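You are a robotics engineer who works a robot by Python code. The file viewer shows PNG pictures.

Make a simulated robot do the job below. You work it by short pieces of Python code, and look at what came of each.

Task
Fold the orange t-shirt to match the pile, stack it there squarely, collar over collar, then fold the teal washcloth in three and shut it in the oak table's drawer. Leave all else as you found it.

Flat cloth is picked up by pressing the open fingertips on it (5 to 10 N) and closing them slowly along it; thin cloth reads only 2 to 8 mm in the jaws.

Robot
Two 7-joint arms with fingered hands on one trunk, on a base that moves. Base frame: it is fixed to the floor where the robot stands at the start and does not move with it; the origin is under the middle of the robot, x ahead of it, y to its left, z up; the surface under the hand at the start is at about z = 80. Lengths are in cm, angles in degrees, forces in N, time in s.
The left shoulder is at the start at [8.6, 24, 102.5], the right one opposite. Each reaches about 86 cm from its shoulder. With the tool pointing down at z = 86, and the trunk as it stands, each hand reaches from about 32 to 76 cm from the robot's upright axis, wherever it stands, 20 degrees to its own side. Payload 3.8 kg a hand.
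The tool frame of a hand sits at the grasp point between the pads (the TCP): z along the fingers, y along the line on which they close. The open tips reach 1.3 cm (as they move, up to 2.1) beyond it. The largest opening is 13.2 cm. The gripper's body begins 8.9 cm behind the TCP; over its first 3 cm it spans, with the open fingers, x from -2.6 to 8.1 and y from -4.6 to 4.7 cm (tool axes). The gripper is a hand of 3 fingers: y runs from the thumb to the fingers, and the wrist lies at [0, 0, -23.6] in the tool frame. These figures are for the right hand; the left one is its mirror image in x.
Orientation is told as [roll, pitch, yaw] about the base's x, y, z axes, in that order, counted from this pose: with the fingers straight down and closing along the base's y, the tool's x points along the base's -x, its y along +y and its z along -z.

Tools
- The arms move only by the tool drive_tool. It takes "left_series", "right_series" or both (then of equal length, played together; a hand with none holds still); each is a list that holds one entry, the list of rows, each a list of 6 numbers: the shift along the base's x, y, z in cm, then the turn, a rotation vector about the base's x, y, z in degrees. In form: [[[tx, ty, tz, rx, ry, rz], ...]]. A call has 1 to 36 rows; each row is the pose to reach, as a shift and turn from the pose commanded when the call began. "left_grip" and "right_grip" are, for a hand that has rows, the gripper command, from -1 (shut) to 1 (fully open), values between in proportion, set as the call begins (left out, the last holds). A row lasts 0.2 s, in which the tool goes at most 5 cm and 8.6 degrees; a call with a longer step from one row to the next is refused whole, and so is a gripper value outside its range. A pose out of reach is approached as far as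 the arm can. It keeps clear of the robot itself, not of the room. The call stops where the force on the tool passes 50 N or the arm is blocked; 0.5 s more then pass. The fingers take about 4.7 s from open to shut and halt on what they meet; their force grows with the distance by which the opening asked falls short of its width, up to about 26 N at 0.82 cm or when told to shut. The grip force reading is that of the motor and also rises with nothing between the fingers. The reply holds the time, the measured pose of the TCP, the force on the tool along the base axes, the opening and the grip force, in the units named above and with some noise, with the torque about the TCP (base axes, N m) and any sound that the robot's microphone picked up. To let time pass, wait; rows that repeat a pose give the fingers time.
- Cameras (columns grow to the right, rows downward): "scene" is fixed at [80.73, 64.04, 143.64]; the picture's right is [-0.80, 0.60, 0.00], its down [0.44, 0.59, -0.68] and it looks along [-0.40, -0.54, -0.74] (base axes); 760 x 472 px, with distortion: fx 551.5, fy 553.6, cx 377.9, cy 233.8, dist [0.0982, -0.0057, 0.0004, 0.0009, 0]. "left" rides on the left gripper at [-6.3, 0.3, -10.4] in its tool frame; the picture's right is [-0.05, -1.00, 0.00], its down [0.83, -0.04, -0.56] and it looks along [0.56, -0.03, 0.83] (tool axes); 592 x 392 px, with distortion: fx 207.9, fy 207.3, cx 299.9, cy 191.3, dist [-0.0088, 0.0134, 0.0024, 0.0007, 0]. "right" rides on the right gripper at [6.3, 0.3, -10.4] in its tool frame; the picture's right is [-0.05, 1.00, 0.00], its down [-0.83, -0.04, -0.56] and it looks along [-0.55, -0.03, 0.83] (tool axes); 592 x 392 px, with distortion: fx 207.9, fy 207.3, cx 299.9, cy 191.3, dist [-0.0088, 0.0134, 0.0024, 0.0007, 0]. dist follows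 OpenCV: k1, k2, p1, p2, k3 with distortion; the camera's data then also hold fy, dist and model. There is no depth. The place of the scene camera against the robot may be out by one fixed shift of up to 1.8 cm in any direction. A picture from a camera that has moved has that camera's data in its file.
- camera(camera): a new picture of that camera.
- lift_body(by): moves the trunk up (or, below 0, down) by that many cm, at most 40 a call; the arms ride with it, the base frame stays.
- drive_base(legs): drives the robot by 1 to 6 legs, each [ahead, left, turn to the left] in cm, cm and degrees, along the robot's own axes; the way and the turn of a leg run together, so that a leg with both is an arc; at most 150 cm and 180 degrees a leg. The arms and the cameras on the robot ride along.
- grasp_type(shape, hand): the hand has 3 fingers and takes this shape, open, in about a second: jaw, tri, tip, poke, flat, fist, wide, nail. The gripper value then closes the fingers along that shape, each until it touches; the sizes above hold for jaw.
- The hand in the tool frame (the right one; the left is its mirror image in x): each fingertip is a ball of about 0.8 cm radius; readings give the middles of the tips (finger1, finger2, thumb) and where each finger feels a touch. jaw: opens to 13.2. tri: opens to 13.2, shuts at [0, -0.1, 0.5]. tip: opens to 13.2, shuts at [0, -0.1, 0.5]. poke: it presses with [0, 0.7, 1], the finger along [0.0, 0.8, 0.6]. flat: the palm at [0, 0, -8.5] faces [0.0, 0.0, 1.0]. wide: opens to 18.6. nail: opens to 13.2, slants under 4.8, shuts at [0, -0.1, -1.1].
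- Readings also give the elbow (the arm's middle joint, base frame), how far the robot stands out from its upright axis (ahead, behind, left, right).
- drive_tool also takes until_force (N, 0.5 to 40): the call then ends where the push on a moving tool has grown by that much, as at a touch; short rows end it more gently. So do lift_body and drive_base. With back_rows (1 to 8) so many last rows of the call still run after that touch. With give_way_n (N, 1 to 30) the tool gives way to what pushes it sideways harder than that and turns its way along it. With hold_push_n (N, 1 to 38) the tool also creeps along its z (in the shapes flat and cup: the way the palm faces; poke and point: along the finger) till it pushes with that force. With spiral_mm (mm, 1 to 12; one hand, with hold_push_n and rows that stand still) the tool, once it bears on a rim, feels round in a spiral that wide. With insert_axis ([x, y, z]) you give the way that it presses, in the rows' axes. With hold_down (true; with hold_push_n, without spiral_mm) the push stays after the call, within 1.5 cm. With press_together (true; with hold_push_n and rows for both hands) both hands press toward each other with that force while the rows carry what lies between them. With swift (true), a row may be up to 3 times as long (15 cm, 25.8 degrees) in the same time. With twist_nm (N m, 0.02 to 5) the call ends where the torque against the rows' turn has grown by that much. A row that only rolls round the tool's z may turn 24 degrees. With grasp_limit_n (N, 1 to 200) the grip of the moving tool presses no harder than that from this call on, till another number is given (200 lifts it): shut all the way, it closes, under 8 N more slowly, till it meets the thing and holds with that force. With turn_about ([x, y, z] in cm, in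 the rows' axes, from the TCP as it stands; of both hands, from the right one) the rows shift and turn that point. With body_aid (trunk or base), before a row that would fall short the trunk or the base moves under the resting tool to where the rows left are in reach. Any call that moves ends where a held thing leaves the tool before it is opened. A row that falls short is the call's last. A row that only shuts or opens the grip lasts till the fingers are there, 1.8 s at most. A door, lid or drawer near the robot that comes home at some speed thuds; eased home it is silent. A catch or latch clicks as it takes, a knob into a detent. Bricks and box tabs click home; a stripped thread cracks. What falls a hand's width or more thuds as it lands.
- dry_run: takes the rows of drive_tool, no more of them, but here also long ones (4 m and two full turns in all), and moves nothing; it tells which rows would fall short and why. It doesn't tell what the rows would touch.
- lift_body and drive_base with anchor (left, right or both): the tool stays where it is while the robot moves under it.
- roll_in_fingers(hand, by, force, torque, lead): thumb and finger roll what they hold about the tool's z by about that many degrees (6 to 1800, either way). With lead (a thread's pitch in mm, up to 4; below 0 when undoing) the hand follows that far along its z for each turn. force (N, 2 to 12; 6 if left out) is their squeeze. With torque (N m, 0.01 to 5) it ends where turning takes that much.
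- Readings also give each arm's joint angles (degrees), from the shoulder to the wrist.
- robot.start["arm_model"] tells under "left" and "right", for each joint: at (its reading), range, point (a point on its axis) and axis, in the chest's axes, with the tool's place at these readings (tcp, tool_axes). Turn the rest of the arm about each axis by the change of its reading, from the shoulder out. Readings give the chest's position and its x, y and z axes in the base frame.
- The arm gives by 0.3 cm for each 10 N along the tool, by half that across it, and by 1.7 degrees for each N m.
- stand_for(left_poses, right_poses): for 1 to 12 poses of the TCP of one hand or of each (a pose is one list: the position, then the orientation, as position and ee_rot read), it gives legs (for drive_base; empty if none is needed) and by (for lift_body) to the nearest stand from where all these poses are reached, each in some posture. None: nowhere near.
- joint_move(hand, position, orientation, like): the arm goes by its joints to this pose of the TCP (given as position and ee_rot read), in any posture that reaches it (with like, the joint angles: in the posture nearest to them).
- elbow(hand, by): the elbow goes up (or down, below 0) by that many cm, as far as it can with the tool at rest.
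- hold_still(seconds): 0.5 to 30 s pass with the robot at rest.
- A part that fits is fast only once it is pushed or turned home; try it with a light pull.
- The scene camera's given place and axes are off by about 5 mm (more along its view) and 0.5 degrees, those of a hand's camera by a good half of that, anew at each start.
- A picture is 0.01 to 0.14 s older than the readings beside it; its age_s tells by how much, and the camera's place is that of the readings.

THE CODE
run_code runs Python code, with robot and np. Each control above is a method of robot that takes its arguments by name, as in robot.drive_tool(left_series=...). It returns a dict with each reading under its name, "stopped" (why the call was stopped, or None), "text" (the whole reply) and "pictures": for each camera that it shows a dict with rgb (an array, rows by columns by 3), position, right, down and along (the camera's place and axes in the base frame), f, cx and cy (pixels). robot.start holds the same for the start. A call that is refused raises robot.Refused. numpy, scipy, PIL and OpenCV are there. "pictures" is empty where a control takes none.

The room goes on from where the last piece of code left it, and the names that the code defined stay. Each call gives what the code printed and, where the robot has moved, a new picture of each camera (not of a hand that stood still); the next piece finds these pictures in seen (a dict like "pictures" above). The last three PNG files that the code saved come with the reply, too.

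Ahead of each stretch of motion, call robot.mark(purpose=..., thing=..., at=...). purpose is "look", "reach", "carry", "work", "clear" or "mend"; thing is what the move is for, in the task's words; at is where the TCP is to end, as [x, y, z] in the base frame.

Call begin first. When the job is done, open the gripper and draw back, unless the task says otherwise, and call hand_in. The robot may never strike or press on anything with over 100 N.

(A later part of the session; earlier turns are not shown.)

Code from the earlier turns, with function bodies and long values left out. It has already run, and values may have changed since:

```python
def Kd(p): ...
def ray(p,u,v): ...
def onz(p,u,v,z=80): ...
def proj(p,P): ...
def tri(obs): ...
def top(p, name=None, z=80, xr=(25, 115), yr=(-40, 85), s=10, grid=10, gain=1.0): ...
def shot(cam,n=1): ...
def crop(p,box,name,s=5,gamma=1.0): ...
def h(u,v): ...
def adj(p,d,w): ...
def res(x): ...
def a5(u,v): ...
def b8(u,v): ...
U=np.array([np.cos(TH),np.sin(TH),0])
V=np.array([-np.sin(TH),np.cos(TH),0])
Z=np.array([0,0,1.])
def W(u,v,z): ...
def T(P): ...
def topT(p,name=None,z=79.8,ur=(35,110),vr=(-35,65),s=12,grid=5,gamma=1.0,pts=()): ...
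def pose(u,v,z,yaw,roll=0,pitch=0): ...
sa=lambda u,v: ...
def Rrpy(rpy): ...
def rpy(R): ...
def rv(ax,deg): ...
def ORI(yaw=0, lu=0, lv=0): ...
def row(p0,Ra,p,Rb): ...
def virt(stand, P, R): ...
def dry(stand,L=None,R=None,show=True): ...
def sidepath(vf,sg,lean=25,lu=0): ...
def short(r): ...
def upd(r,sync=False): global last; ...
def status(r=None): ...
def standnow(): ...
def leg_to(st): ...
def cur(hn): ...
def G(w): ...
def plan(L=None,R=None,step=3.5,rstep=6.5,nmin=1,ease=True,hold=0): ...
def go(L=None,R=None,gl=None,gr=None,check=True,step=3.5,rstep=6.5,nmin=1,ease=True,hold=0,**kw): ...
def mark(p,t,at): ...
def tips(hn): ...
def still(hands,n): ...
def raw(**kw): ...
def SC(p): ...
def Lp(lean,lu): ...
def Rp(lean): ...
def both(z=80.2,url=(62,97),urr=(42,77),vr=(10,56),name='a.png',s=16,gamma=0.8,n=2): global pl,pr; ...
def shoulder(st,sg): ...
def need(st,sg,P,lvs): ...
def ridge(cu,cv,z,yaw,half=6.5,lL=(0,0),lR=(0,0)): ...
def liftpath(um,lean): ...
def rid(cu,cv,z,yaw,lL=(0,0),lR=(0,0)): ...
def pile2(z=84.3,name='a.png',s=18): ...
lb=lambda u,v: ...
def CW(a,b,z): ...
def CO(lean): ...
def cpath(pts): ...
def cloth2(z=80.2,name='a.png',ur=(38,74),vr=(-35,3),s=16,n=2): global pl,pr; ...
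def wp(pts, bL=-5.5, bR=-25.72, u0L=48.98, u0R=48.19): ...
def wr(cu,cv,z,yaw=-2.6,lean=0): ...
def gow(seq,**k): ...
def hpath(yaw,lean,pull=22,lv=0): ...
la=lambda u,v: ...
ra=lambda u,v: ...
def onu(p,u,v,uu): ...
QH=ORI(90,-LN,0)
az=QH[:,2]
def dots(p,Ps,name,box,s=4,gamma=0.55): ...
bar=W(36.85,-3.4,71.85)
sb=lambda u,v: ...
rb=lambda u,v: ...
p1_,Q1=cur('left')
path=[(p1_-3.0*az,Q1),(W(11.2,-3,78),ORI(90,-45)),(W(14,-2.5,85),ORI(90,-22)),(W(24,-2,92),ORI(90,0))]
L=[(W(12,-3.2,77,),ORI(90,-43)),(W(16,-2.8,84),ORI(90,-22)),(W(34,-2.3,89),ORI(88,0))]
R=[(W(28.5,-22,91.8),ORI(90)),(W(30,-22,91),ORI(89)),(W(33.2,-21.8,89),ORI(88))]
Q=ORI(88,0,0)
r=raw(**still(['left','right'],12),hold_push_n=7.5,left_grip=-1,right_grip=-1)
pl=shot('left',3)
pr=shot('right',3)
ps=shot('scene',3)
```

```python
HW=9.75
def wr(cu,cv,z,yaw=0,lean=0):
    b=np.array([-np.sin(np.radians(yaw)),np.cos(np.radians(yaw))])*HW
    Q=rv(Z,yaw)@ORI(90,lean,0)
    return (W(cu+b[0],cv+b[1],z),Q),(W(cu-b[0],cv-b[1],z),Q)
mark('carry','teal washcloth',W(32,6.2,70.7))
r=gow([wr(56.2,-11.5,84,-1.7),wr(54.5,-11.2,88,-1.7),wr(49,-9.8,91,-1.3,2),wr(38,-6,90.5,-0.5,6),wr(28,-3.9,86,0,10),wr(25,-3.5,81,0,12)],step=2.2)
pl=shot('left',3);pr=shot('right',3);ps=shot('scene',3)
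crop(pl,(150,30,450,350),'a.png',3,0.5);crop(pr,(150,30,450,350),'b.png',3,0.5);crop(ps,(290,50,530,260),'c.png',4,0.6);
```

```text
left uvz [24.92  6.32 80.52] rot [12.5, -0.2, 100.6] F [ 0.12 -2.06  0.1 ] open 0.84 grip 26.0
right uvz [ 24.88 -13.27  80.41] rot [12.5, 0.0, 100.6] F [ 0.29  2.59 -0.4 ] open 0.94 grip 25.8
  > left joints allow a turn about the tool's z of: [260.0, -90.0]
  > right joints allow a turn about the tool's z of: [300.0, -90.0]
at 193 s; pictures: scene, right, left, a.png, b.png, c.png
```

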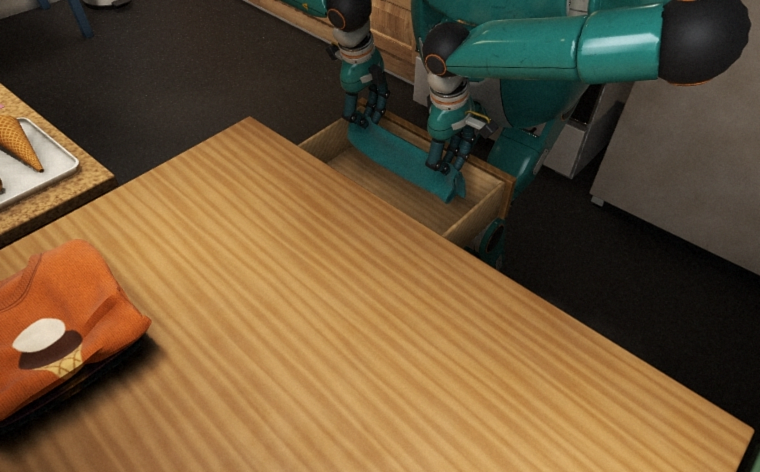

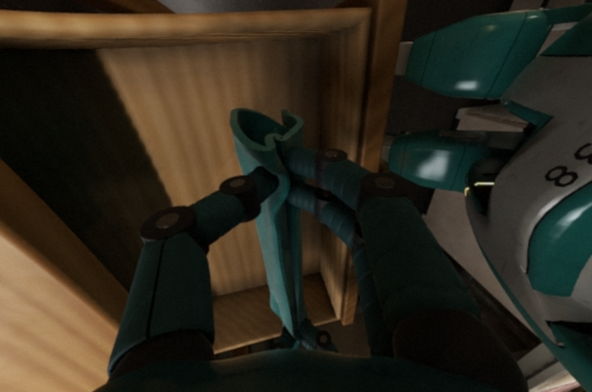

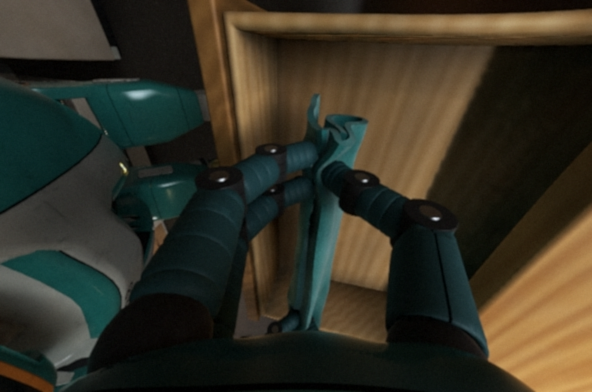

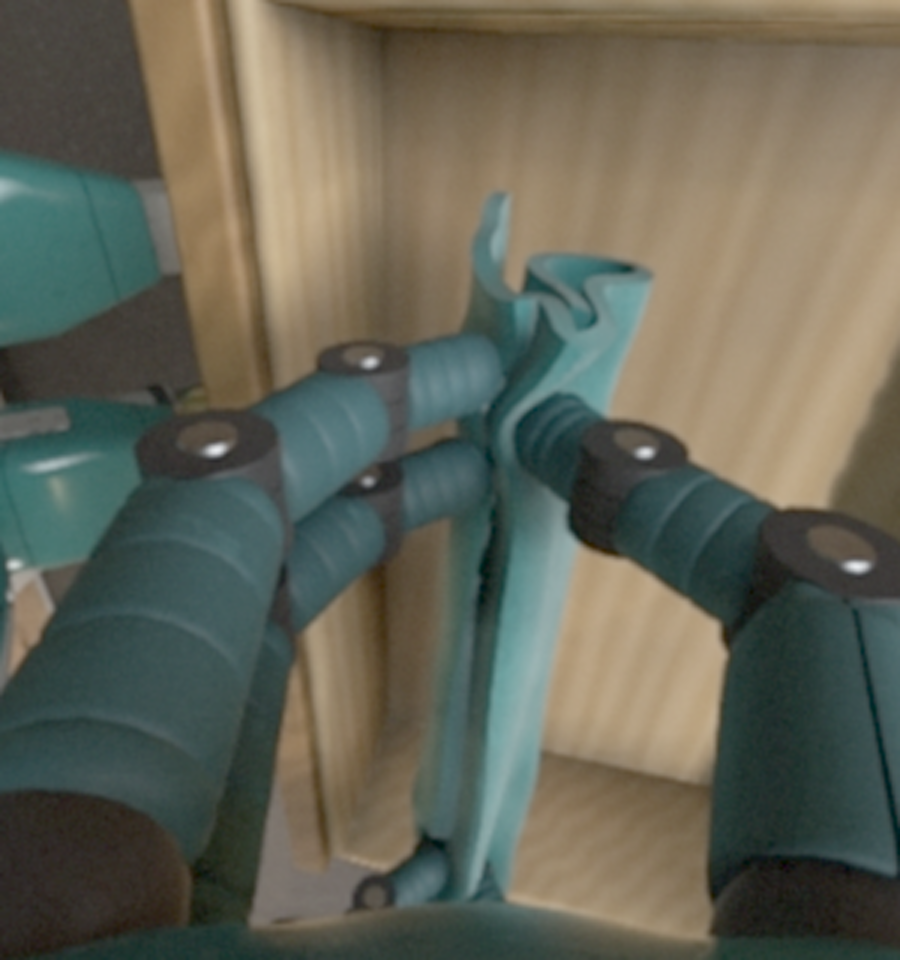

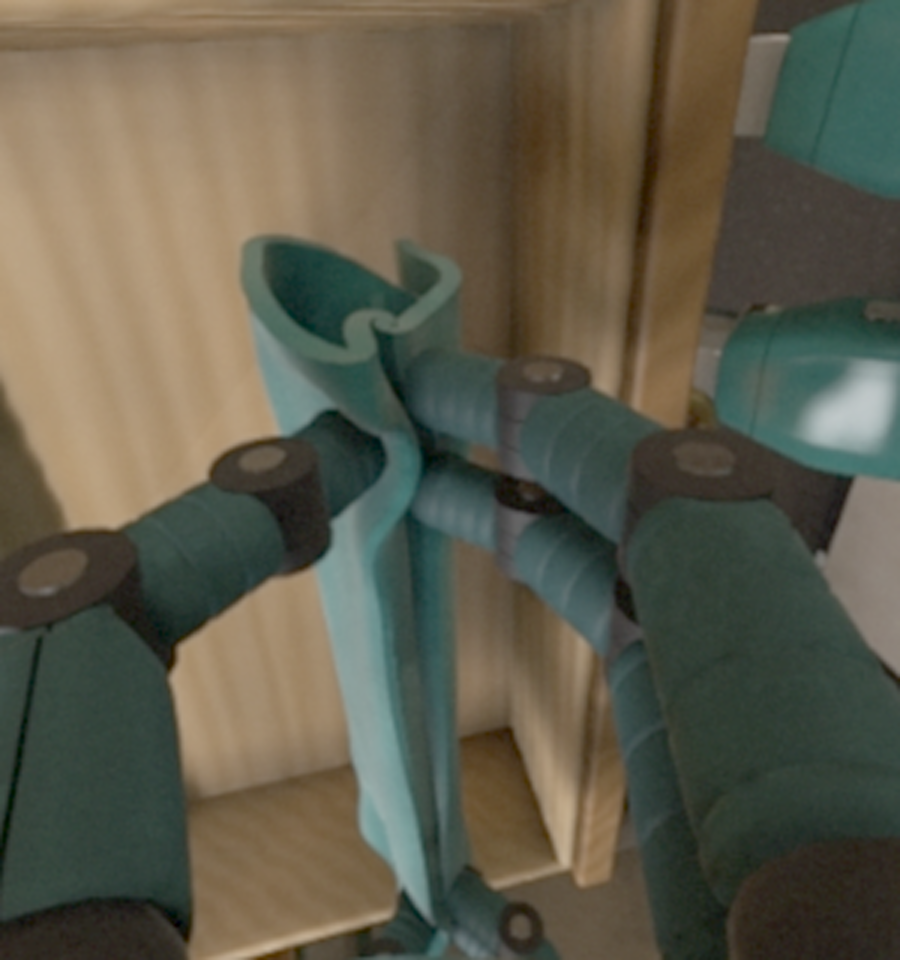

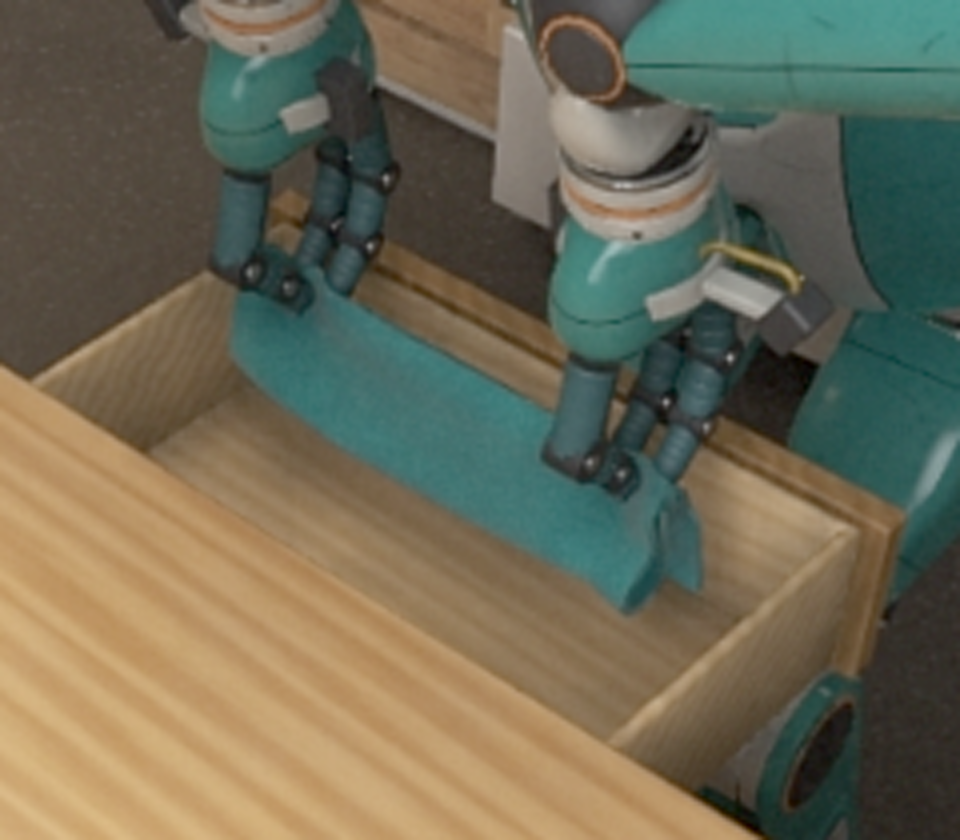

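```python
HW=9.55
r=gow([wr(24.6,-3.5,77.2,0,12),wr(25.8,-3.5,75.4,0,12),wr(28,-3.5,73.7,0,11),wr(30.3,-3.5,72.1,0,10),wr(32,-3.5,71.1,0,9)],step=1.0,until_force=6)
pl=shot('left',3);pr=shot('right',3);ps=shot('scene',3)
crop(pl,(150,30,450,350),'a.png',3,0.5);crop(pr,(150,30,450,350),'b.png',3,0.5);crop(ps,(290,50,530,260),'c.png',4,0.6);
```

```text
left uvz [32.08  6.07 71.13] rot [9.2, -0.1, 100.6] F [-0.22 -0.06  0.5 ] open 0.84 grip 26.4
right uvz [ 32.05 -13.1   71.15] rot [9.1, 0.2, 100.5] F [-0.09  0.63  0.3 ] open 0.92 grip 25.3
  > left joints allow a turn about the tool's z of: [250.0, -110.0]
  > right joints allow a turn about the tool's z of: [260.0, -70.0]
at 198 s; pictures: scene, right, left, a.png, b.png, c.png
```

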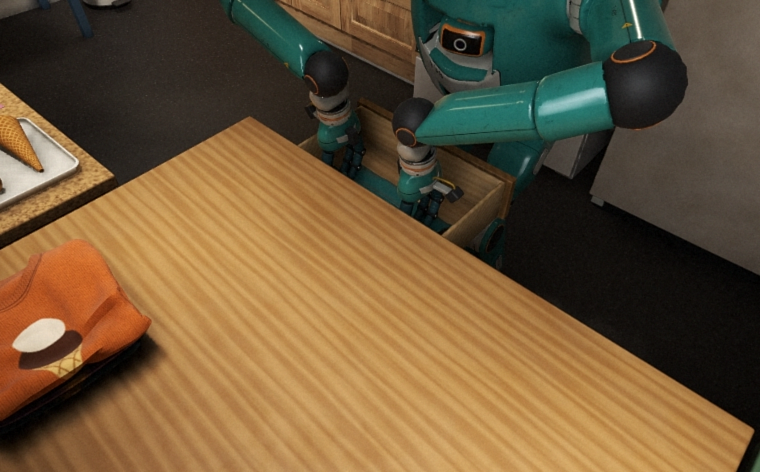

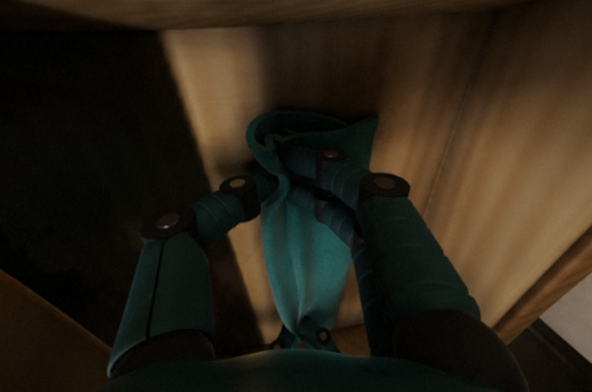

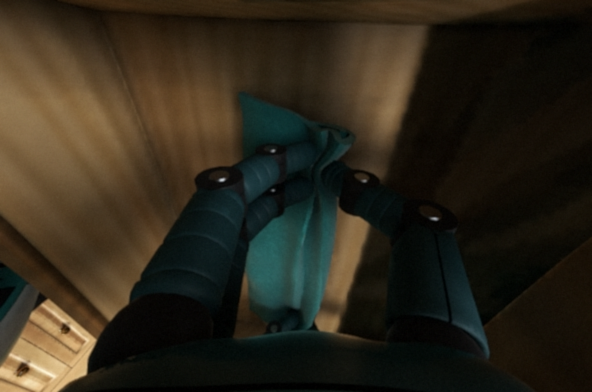

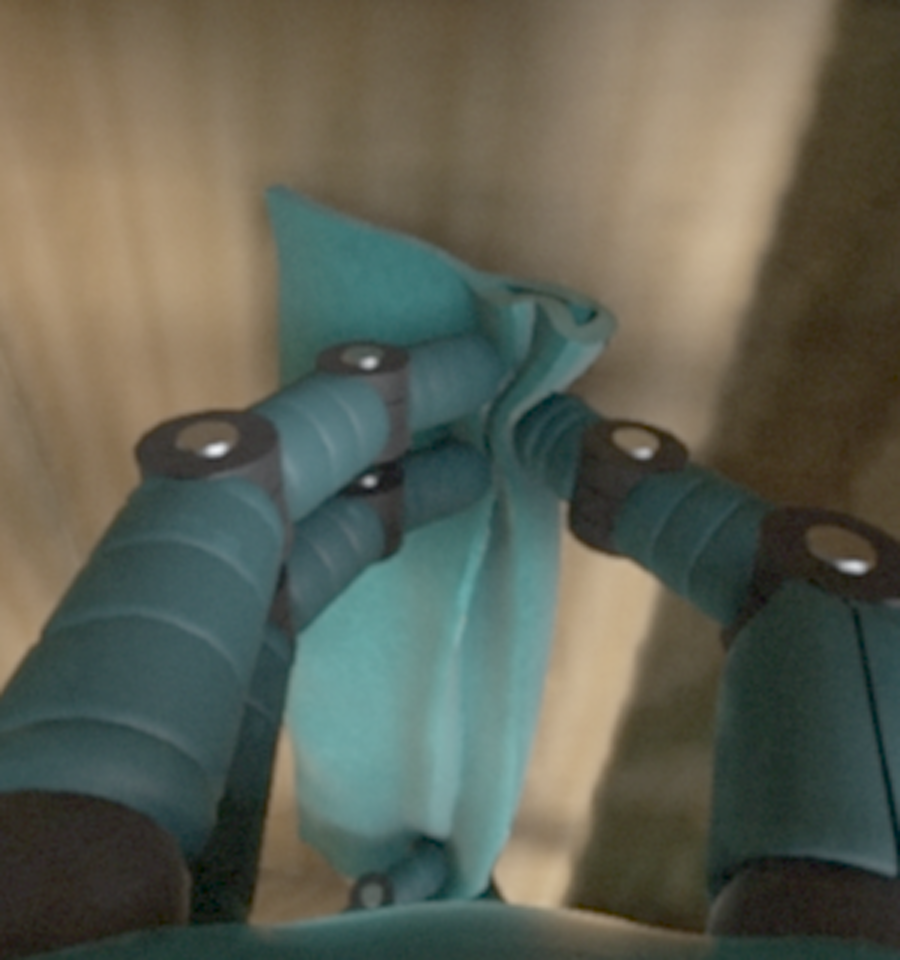

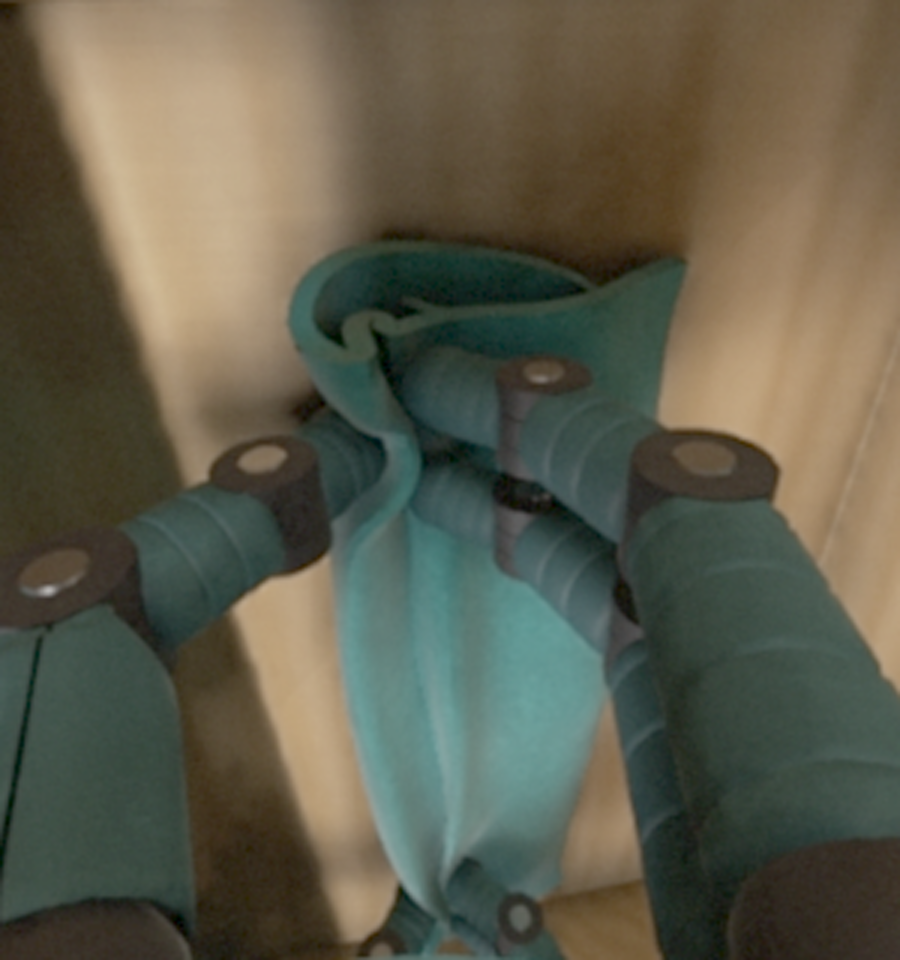

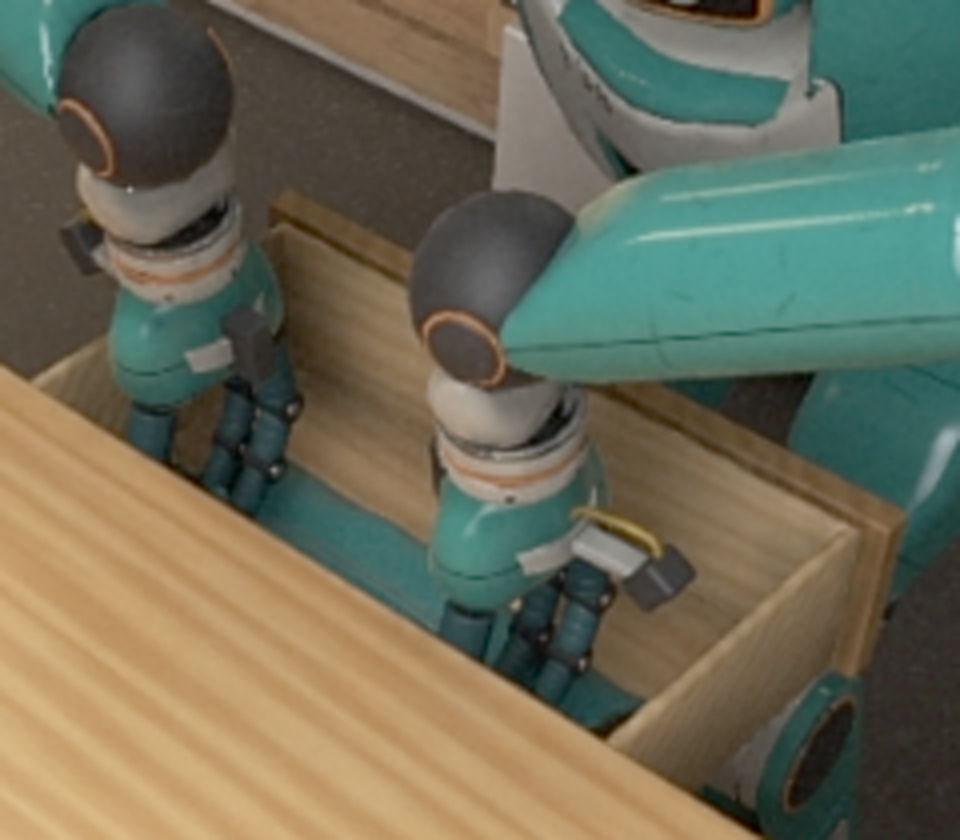

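```python
mark('clear','teal washcloth',W(31,6,84))
r=gow([wr(32.7,-3.5,71.8,0,4)],gl=3.6,gr=3.6,nmin=6,ease=False,until_force=5)
r=gow([wr(32.4,-3.5,74,0,2),wr(31,-3.5,79,0,0),wr(30,-3.5,84,0,0)],step=2.0)
cloth2(z=69.2,n=4,ur=(16,44),vr=(-24,18),s=15)
crop(pl,(180,50,420,330),'b.png',3.5,0.5);crop(pr,(180,50,420,330),'c.png',3.5,0.5);
```

```text
left uvz [32.58  6.01 71.79] rot [4.2, 0.2, 100.6] F [ 0.09  0.49 -0.1 ] open 3.67 grip 0.1
right uvz [ 32.67 -13.05  71.81] rot [4.2, 0.1, 101.0] F [-0.14  0.33 -0.2 ] open 3.61 grip 0.0
  > left joints allow a turn about the tool's z of: [250.0, -90.0]
  > right joints allow a turn about the tool's z of: [260.0, -80.0]
left uvz [30.07  6.05 84.01] rot [-0.2, 0.2, 101.0] F [-0.02  0.41  0.  ] open 3.67 grip 0.0
right uvz [ 30.06 -13.08  84.02] rot [-0.2, 0.0, 100.6] F [ 0.12  0.08 -0.3 ] open 3.61 grip 0.1
  > left joints allow a turn about the tool's z of: [260.0, -90.0]
  > right joints allow a turn about the tool's z of: [270.0, -90.0]
at 202 s; pictures: scene, right, left, a.png, b.png, c.png
```

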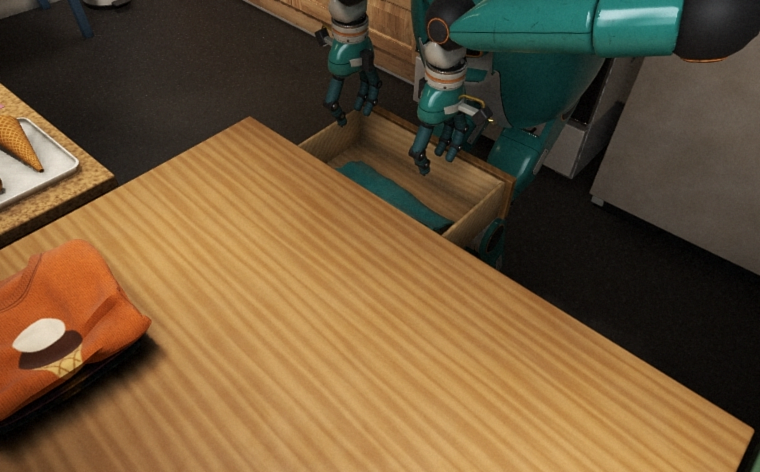

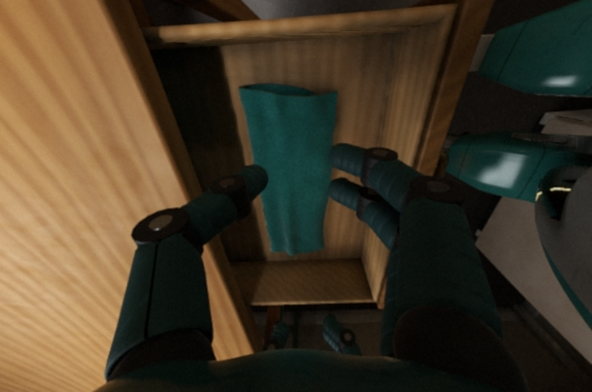

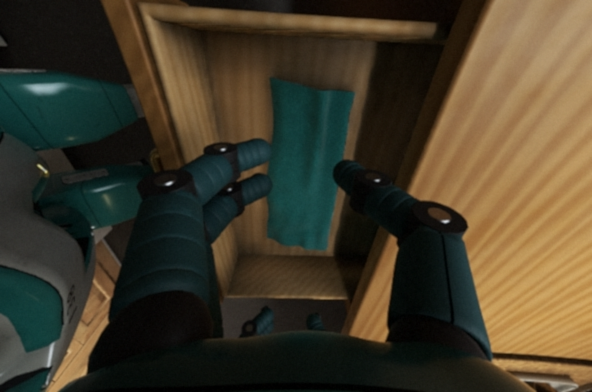

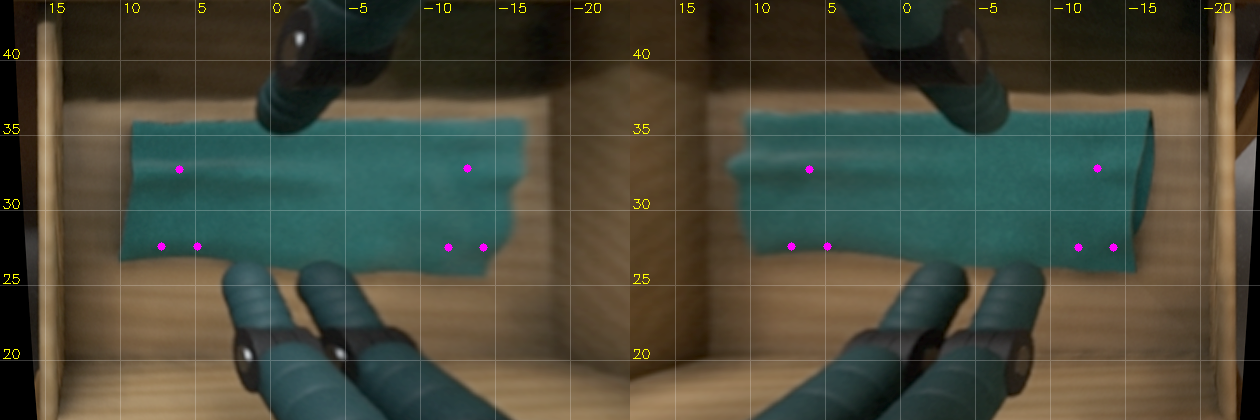

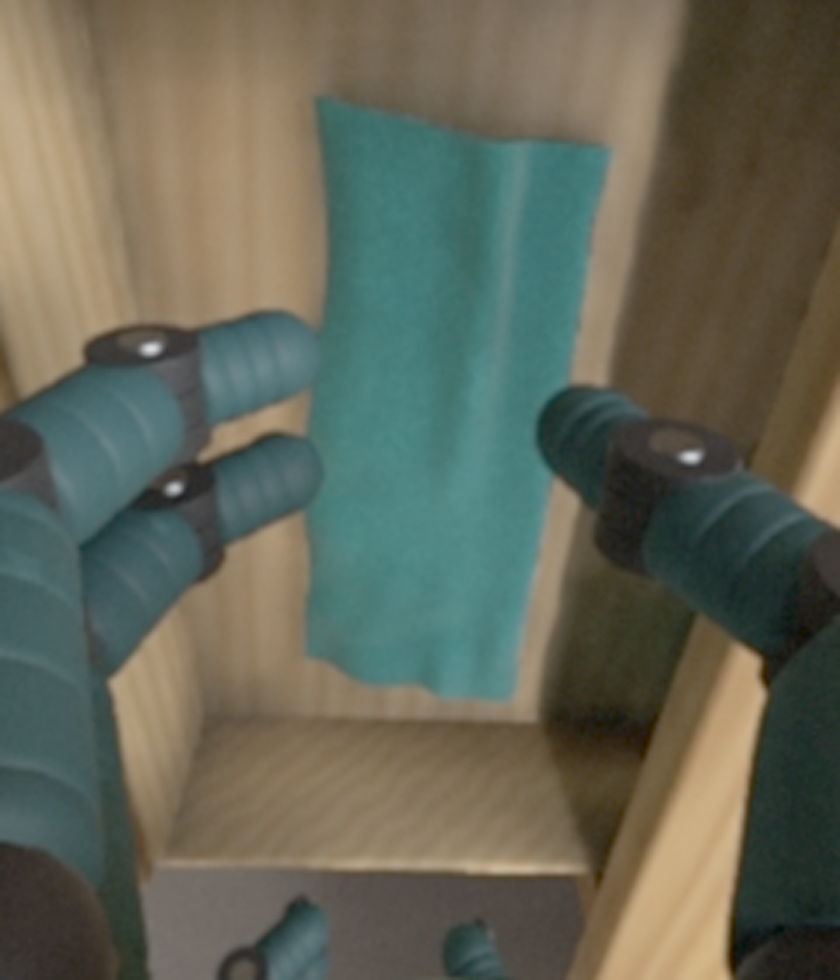

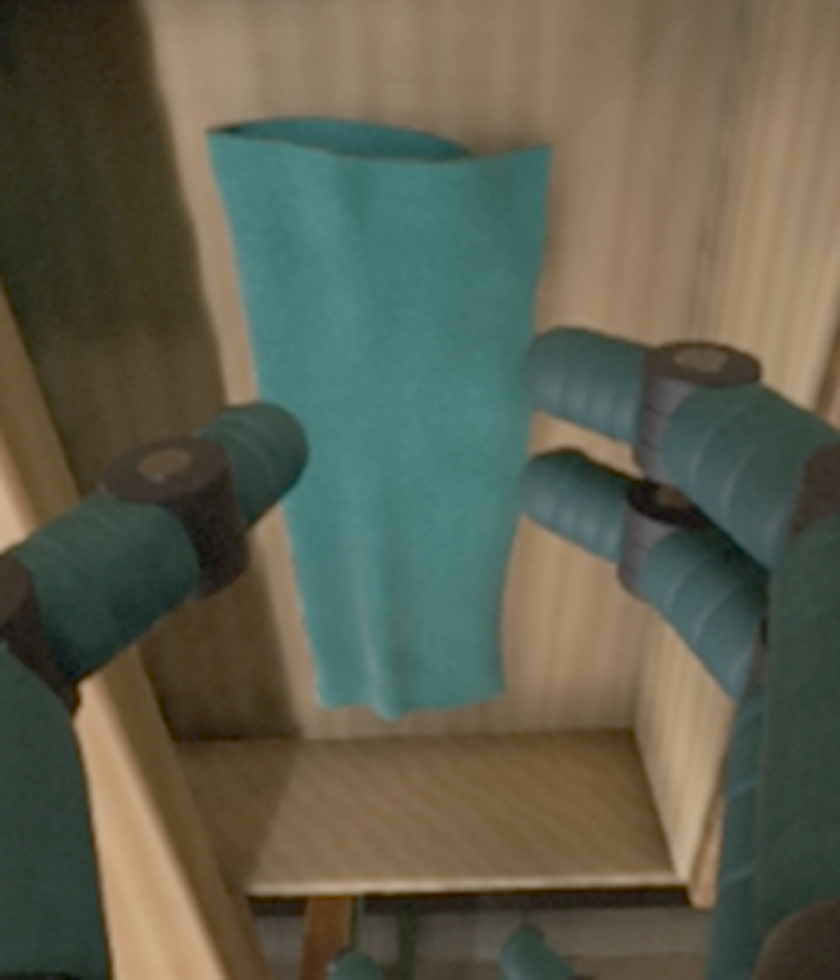

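```python
cb=lambda u,v:(180+u/3.5-.36,50+v/3.5-.36)
C={}
for n,a,b in[('NL',(317,97),(505,692)),('FL',(610,149),(320,703)),('NR',(307,655),(551,147)),('FR',(513,700),(207,132))]:
    X,e=tri([(pl,*cb(*a)),(pr,*cb(*b))]);C[n]=T(X);print(n,T(X),e)
for p,nm in((pl,'L'),(pr,'R')):
  for z in(68.5,69.2):
    im=topT(p,None,z=z,ur=(22,40),vr=(-20,14),s=20,grid=0).astype(int)
    m=(im[...,1]-im[...,0]>12)&(im[...,1]>28)
    out=[]
    for v in(9,6,3,-6,-10,-13,-14.5):
        c=m[:,int((14-v)*20)];i=np.where(c)[0];out.append((v,round(40-i.max()/20,1),round(40-i.min()/20,1),round((i.max()-i.min())/20,1)) if len(i) else None)
    print(nm,z,[tuple(map(float,o)) for o in out if o])
crop(pr,(225,70,355,130),'a.png',9,0.45);crop(pl,(255,60,375,120),'b.png',9,0.45);crop(shot('scene',4),(325,145,470,245),'c.png',7,0.5);
```

```text
NL [26.81 10.05 68.91] [0.17, 0.17]
FL [36.05  9.22 69.86] [0.29, 0.29]
NR [ 25.56 -15.48  67.98] [0.08, 0.08]
FR [ 36.34 -16.7   69.43] [0.22, 0.22]
L 68.5 [(9.0, 26.8, 36.0, 9.3), (6.0, 27.0, 36.0, 9.0), (3.0, 26.8, 36.1, 9.4), (-6.0, 22.2, 36.2, 14.1), (-10.0, 25.9, 36.2, 10.2), (-13.0, 25.6, 36.2, 10.6), (-14.5, 25.6, 36.2, 10.6)]
L 69.2 [(9.0, 26.8, 36.0, 9.1), (6.0, 27.0, 35.8, 8.8), (3.0, 24.8, 35.9, 11.0), (-6.0, 22.4, 36.0, 13.7), (-10.0, 26.0, 36.0, 10.0), (-13.0, 25.7, 36.0, 10.3), (-14.5, 26.9, 36.0, 9.1)]
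R 68.5 [(9.0, 27.3, 36.6, 9.3), (6.0, 27.5, 36.6, 9.2), (3.0, 27.2, 36.6, 9.4), (-6.0, 22.4, 35.6, 13.2), (-10.0, 26.2, 36.6, 10.4), (-13.0, 25.9, 36.7, 10.8), (-14.5, 25.8, 36.8, 10.9)]
R 69.2 [(9.0, 27.3, 36.5, 9.2), (6.0, 27.6, 36.4, 8.9), (3.0, 27.4, 36.5, 9.1), (-6.0, 22.5, 35.2, 12.8), (-10.0, 26.3, 36.5, 10.2), (-13.0, 26.0, 36.5, 10.5), (-14.5, 26.0, 36.6, 10.6)]
at 202 s; pictures: a.png, b.png, c.png
```

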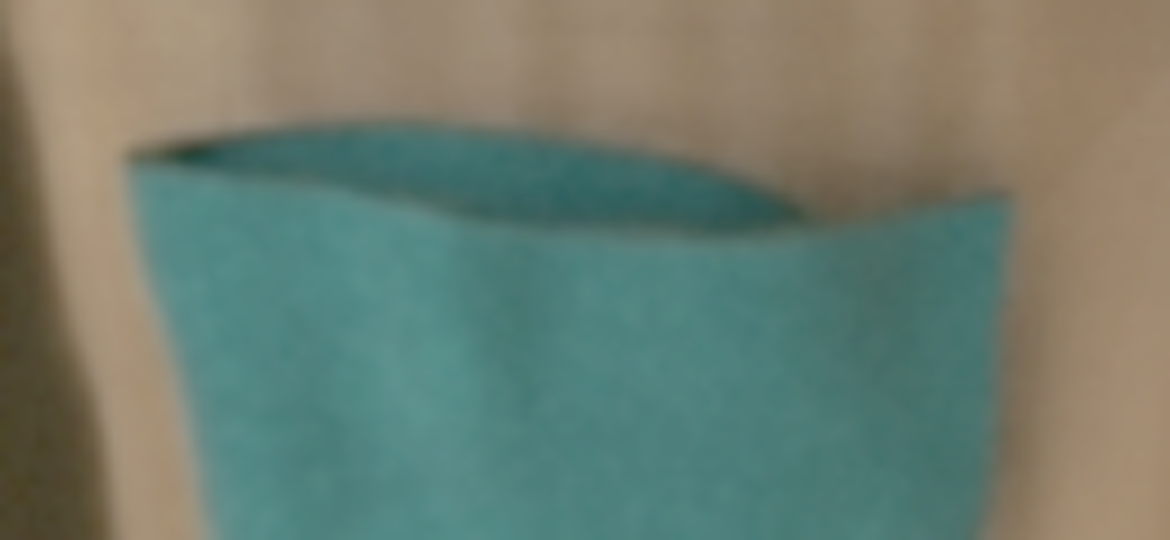

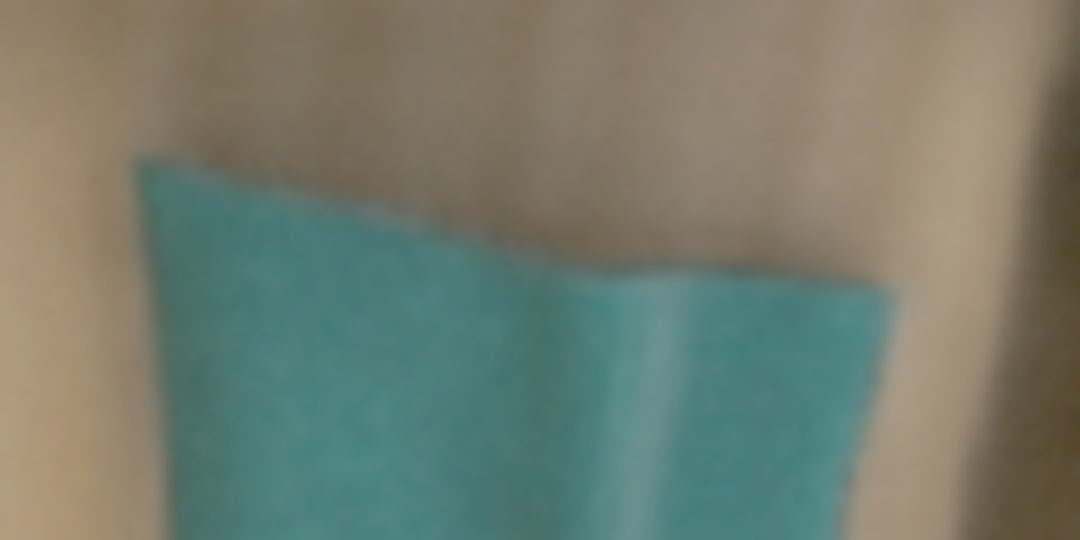

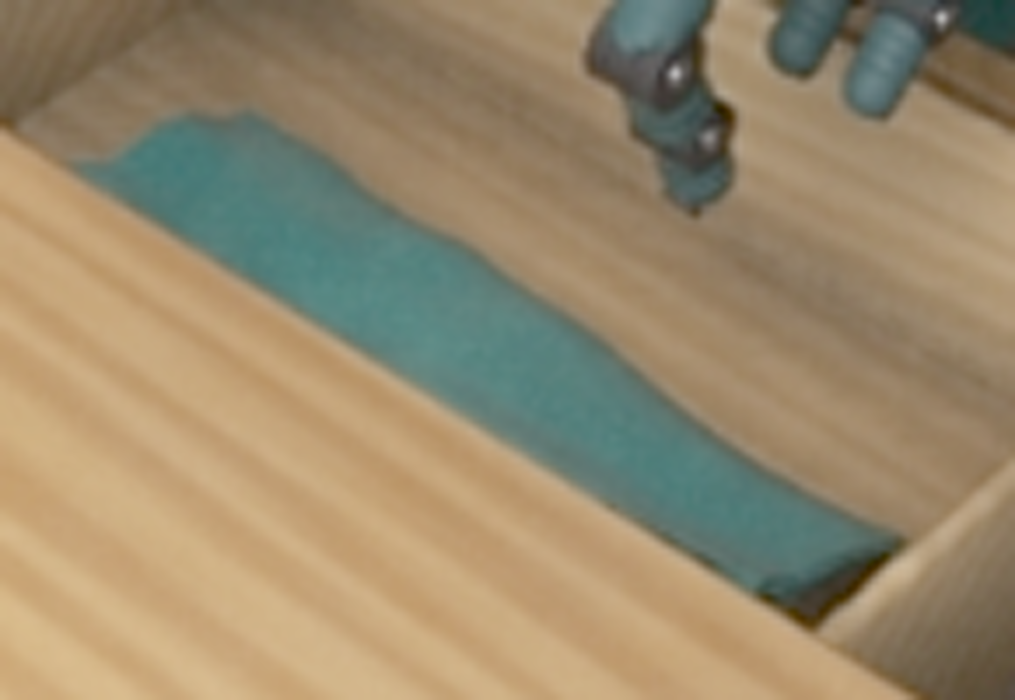

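```python
def pushpath(v,yaw,lu,lv,u0=14.2):
    return [(W(22,v,84),ORI(yaw,lu,lv)),(W(u0,v,81),ORI(yaw,lu,lv)),(W(u0,v,74.8),ORI(yaw,lu,lv)),(W(25,v,74.8),ORI(yaw,min(lu,0)-8,lv*.6)),(W(38.5,v,74.5),ORI(yaw,-30,lv*.3))]
for v,yaw,lu,lv in[(8,0,0,0),(8,0,0,25),(8,0,10,30),(10,0,0,40),(4,0,10,40)]:
    print('L',v,yaw,lu,lv,short(dry(None,pushpath(v,yaw,lu,lv),None,False)))
for v,yaw,lu,lv in[(-12,0,0,-30),(-16,0,10,-40)]:
    print('R',v,yaw,lu,lv,short(dry(None,None,pushpath(v,yaw,lu,lv),False)))
for st in[(-20,-8.3,0),(-24,-8.3,0),(-28,-8.3,0)]:
  for ln in(40,55):
    Qp=ORI(90,-ln)
    print(st,ln,short(dry(st,[(W(12,5,82),ORI(90,-ln*.6)),(W(12.5,5,72.5),Qp),(W(25,5,72.5),Qp),(W(38.5,5,72.5),Qp)],None,False)))
```

```text
L 8 0 0 0 left: row 1, 2, 3, 4, 5 (row 1: joint 1, 4 at its end (1 is at the shoulder); short by 2.6 cm and 27.0 degrees
L 8 0 0 25 left: row 1, 2, 3, 4, 5 (row 1: joint 1, 4 at its end (1 is at the shoulder); short by 5.4 cm and 59.0 degrees
L 8 0 10 30 left: row 2, 3, 4, 5 (row 2: joint 4 at its end (1 is at the shoulder); short by 6.9 cm and 0.0 degrees
L 10 0 0 40 left: row 1, 2, 3, 4, 5 (row 1: joint 4, 6 at its end (1 is at the shoulder); short by 6.4 cm and 70.0 degrees
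L 4 0 10 40 left: row 1, 2, 3, 4, 5 (row 1: joint 4, 6 at its end (1 is at the shoulder); short by 5.0 cm and 57.0 degrees
R -12 0 0 -30 right: row 1, 2, 3, 4 (row 1: joint 4, 6 at its end (1 is at the shoulder); short by 0.8 cm and 9.0 degrees
R -16 0 10 -40 right: row 2, 3, 4 (row 2: joint 4 at its end (1 is at the shoulder); short by 8.1 cm and 0.0 degrees
(-20, -8.3, 0) 40 left: row 1, 2, 3 (row 1: joint 4 at its end (1 is at the shoulder); short by 4.6 cm and 16.0 degrees
(-20, -8.3, 0) 55 left: row 1, 2, 3, 4 (row 1: joint 4 at its end (1 is at the shoulder); short by 4.9 cm and 23.0 degrees
(-24, -8.3, 0) 40 left: row 1, 2, 3 (row 1: joint 4 at its end (1 is at the shoulder); short by 1.8 cm and 13.0 degrees
(-24, -8.3, 0) 55 left: row 1, 2, 3 (row 1: joint 4 at its end (1 is at the shoulder); short by 2.2 cm and 21.0 degrees
(-28, -8.3, 0) 40 left: row 1, 2, 3 (row 1: joint 4 at its end (1 is at the shoulder); short by 0.8 cm and 7.0 degrees
(-28, -8.3, 0) 55 left: row 1, 2, 3 (row 1: joint 1, 4 at its end (1 is at the shoulder); short by 1.3 cm and 16.0 degrees
at 202 s; pictures: scene
```

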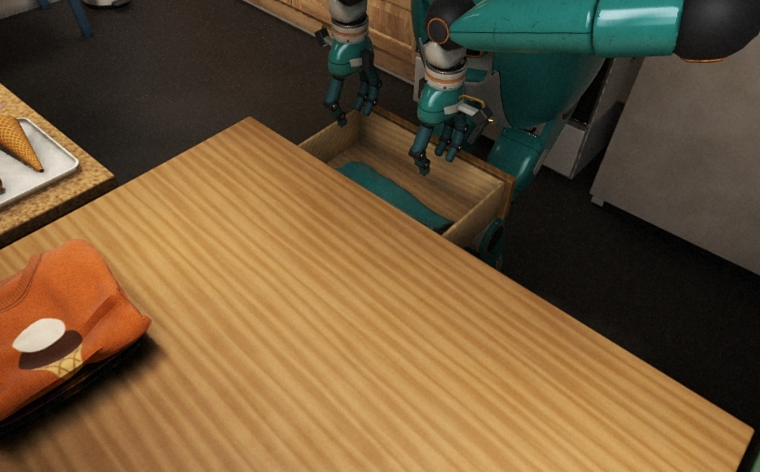

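```python
bar2=bar-23.5*U
mark('reach','oak table drawer',bar2+0.8*az)
lg=leg_to((-30.5,-8.5,0));print(lg)
r=upd(robot.drive_base(legs=[lg]),True);status(r);print(standnow())
r=go([(W(10,1,79.5),ORI(90,-28)),(bar2-3.2*az,QH)],[(W(11,-19,88),ORI(90)),(W(15,-25,92),ORI(90))],gl=2.8,step=3,rstep=7)
pl=shot('left',3)
dots(pl,[bar2+V*d for d in(-4.5,-2.5,0,2.5,4.5)],'a.png',(200,50,440,270),3)
```

```text
[-22.141143931015662, -0.19974410689840189, -0.20000000000000107]
left uvz [ 7.98  5.52 84.01] rot [-0.3, -0.2, 100.3] F [0.04 0.2  0.  ] open 3.67 grip 0.0
right uvz [  7.65 -13.58  84.02] rot [-0.1, 0.0, 99.9] F [ 0.11  0.59 -0.3 ] open 3.61 grip 0.0
[-30.52  -8.53  -0.8 ]
NOT MOVED: left: row 6, 7, 8 (row 6: joint 1, 4 at its end (1 is at the shoulder); short by 1.5 cm and 7.0 degrees
at 204 s; pictures: scene, right, left, a.png
```

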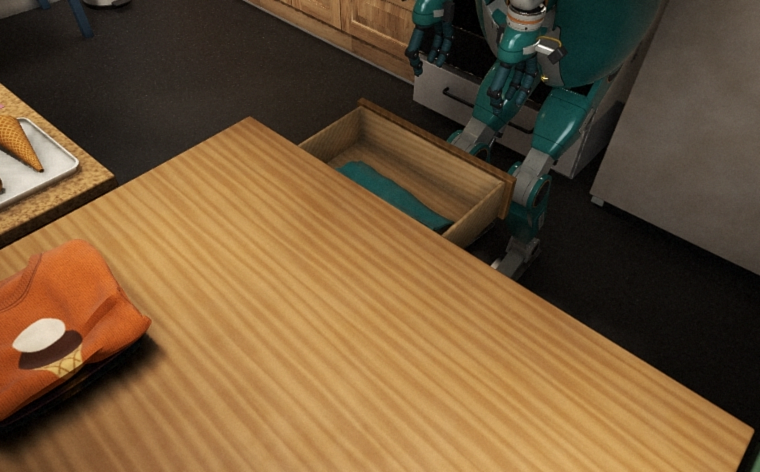

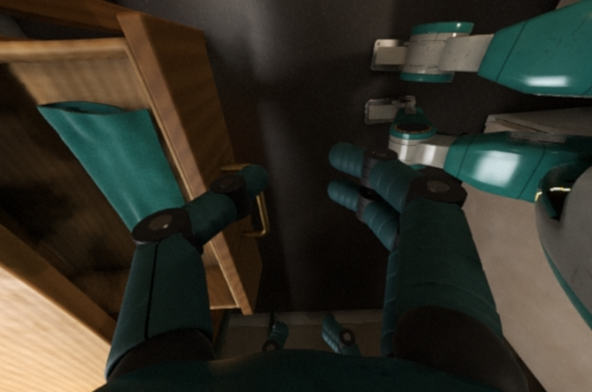

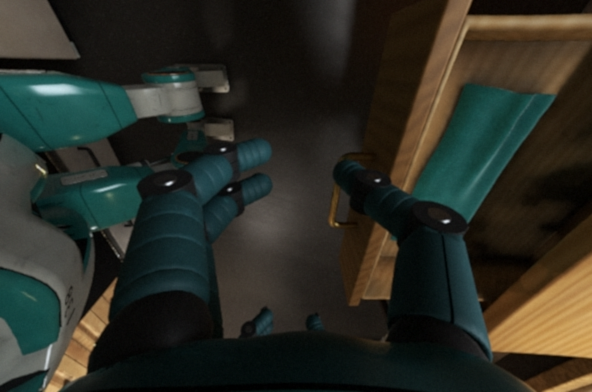

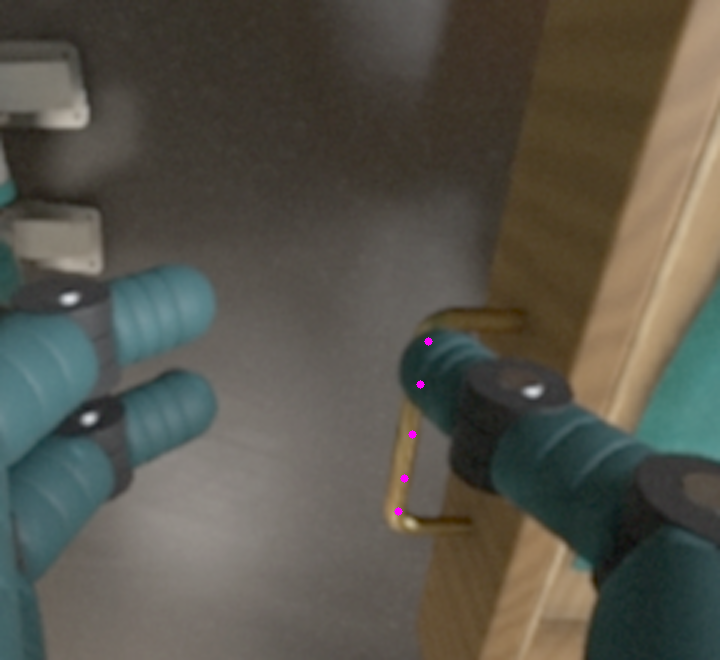

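```python
Rs=[(W(11,-19,88),ORI(90)),(W(15,-25,92),ORI(90))]
for ln in(58,52,46):
  Qh=ORI(90,-ln);a_=Qh[:,2]
  for mid in[(W(10,1,79.5),ORI(90,-28)),(W(11,-2,79),ORI(90,-15)),(W(12,-3.4,80),ORI(90,-30)),(W(10,-3,77),ORI(90,-25))]:
    for rs in(7,4):
      L=[mid,(bar2-2.6*a_,Qh),(bar2+0.8*a_,Qh),(bar+0.8*a_,Qh)];R=Rs+[Rs[-1]]*2
      s=plan(L,R,step=3,rstep=rs)
      print(ln,T(mid[0]),rs,len(s['left_series'][0]),short(robot.dry_run(**s))[:110])
```

```text
58 [10.   1.  79.5] 7 23 left: row 7, 8, 9, 10 (row 7: joint 1, 4 at its end (1 is at the shoulder); short by 1.5 cm and 7.0 degrees
58 [10.   1.  79.5] 4 29 left: row 10, 11, 12, 13, 14, 15 (row 10: joint 1, 4 at its end (1 is at the shoulder); short by 0.7 cm and 3.
58 [11. -2. 79.] 7 24 OK
58 [11. -2. 79.] 4 29 OK
58 [12.  -3.4 80. ] 7 22 OK
58 [12.  -3.4 80. ] 4 29 OK
58 [10. -3. 77.] 7 23 OK
58 [10. -3. 77.] 4 29 OK
52 [10.   1.  79.5] 7 21 left: row 7, 8 (row 7: joint 1, 4 at its end (1 is at the shoulder); short by 1.9 cm and 8.0 degrees
52 [10.   1.  79.5] 4 27 left: row 10, 11, 12 (row 10: joint 1, 4 at its end (1 is at the shoulder); short by 0.5 cm and 2.0 degrees
52 [11. -2. 79.] 7 23 OK
52 [11. -2. 79.] 4 27 OK
52 [12.  -3.4 80. ] 7 20 OK
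52 [12.  -3.4 80. ] 4 27 OK
52 [10. -3. 77.] 7 21 OK
52 [10. -3. 77.] 4 27 OK
46 [10.   1.  79.5] 7 19 OK
46 [10.   1.  79.5] 4 25 left: row 9, 10 (row 9: joint 1, 4 at its end (1 is at the shoulder); short by 0.4 cm and 1.0 degrees
46 [11. -2. 79.] 7 22 OK
46 [11. -2. 79.] 4 25 OK
46 [12.  -3.4 80. ] 7 20 OK
46 [12.  -3.4 80. ] 4 25 OK
46 [10. -3. 77.] 7 20 OK
46 [10. -3. 77.] 4 25 OK
at 204 s; pictures: scene
```

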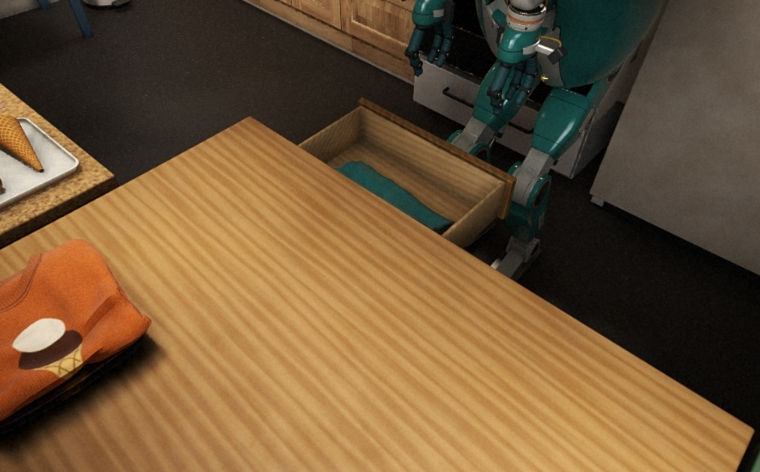

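```python
r=go([(W(11.3,-3,80),ORI(90,-28)),(bar2-2.8*az,QH)],[(W(12,-22,89),ORI(90)),(W(15,-26,92),ORI(90))],gl=2.8,step=3,rstep=7)
pl=shot('left',3)
dots(pl,[bar2+V*d for d in(-4.5,-2.5,0,2.5,4.5)],'a.png',(200,50,440,270),3)
```

```text
left uvz [11.04 -3.37 73.33] rot [-57.8, 0.1, 100.8] F [ 0.25  0.26 -0.1 ] open 2.83 grip 0.1
right uvz [ 14.96 -26.04  91.96] rot [-0.2, 0.2, 100.9] F [0.36 0.85 0.  ] open 3.61 grip 0.0
  > left joints allow a turn about the tool's z of: [360.0, -30.0]
  > right joints allow a turn about the tool's z of: [290.0, -60.0]
at 207 s; pictures: scene, right, left, a.png
```

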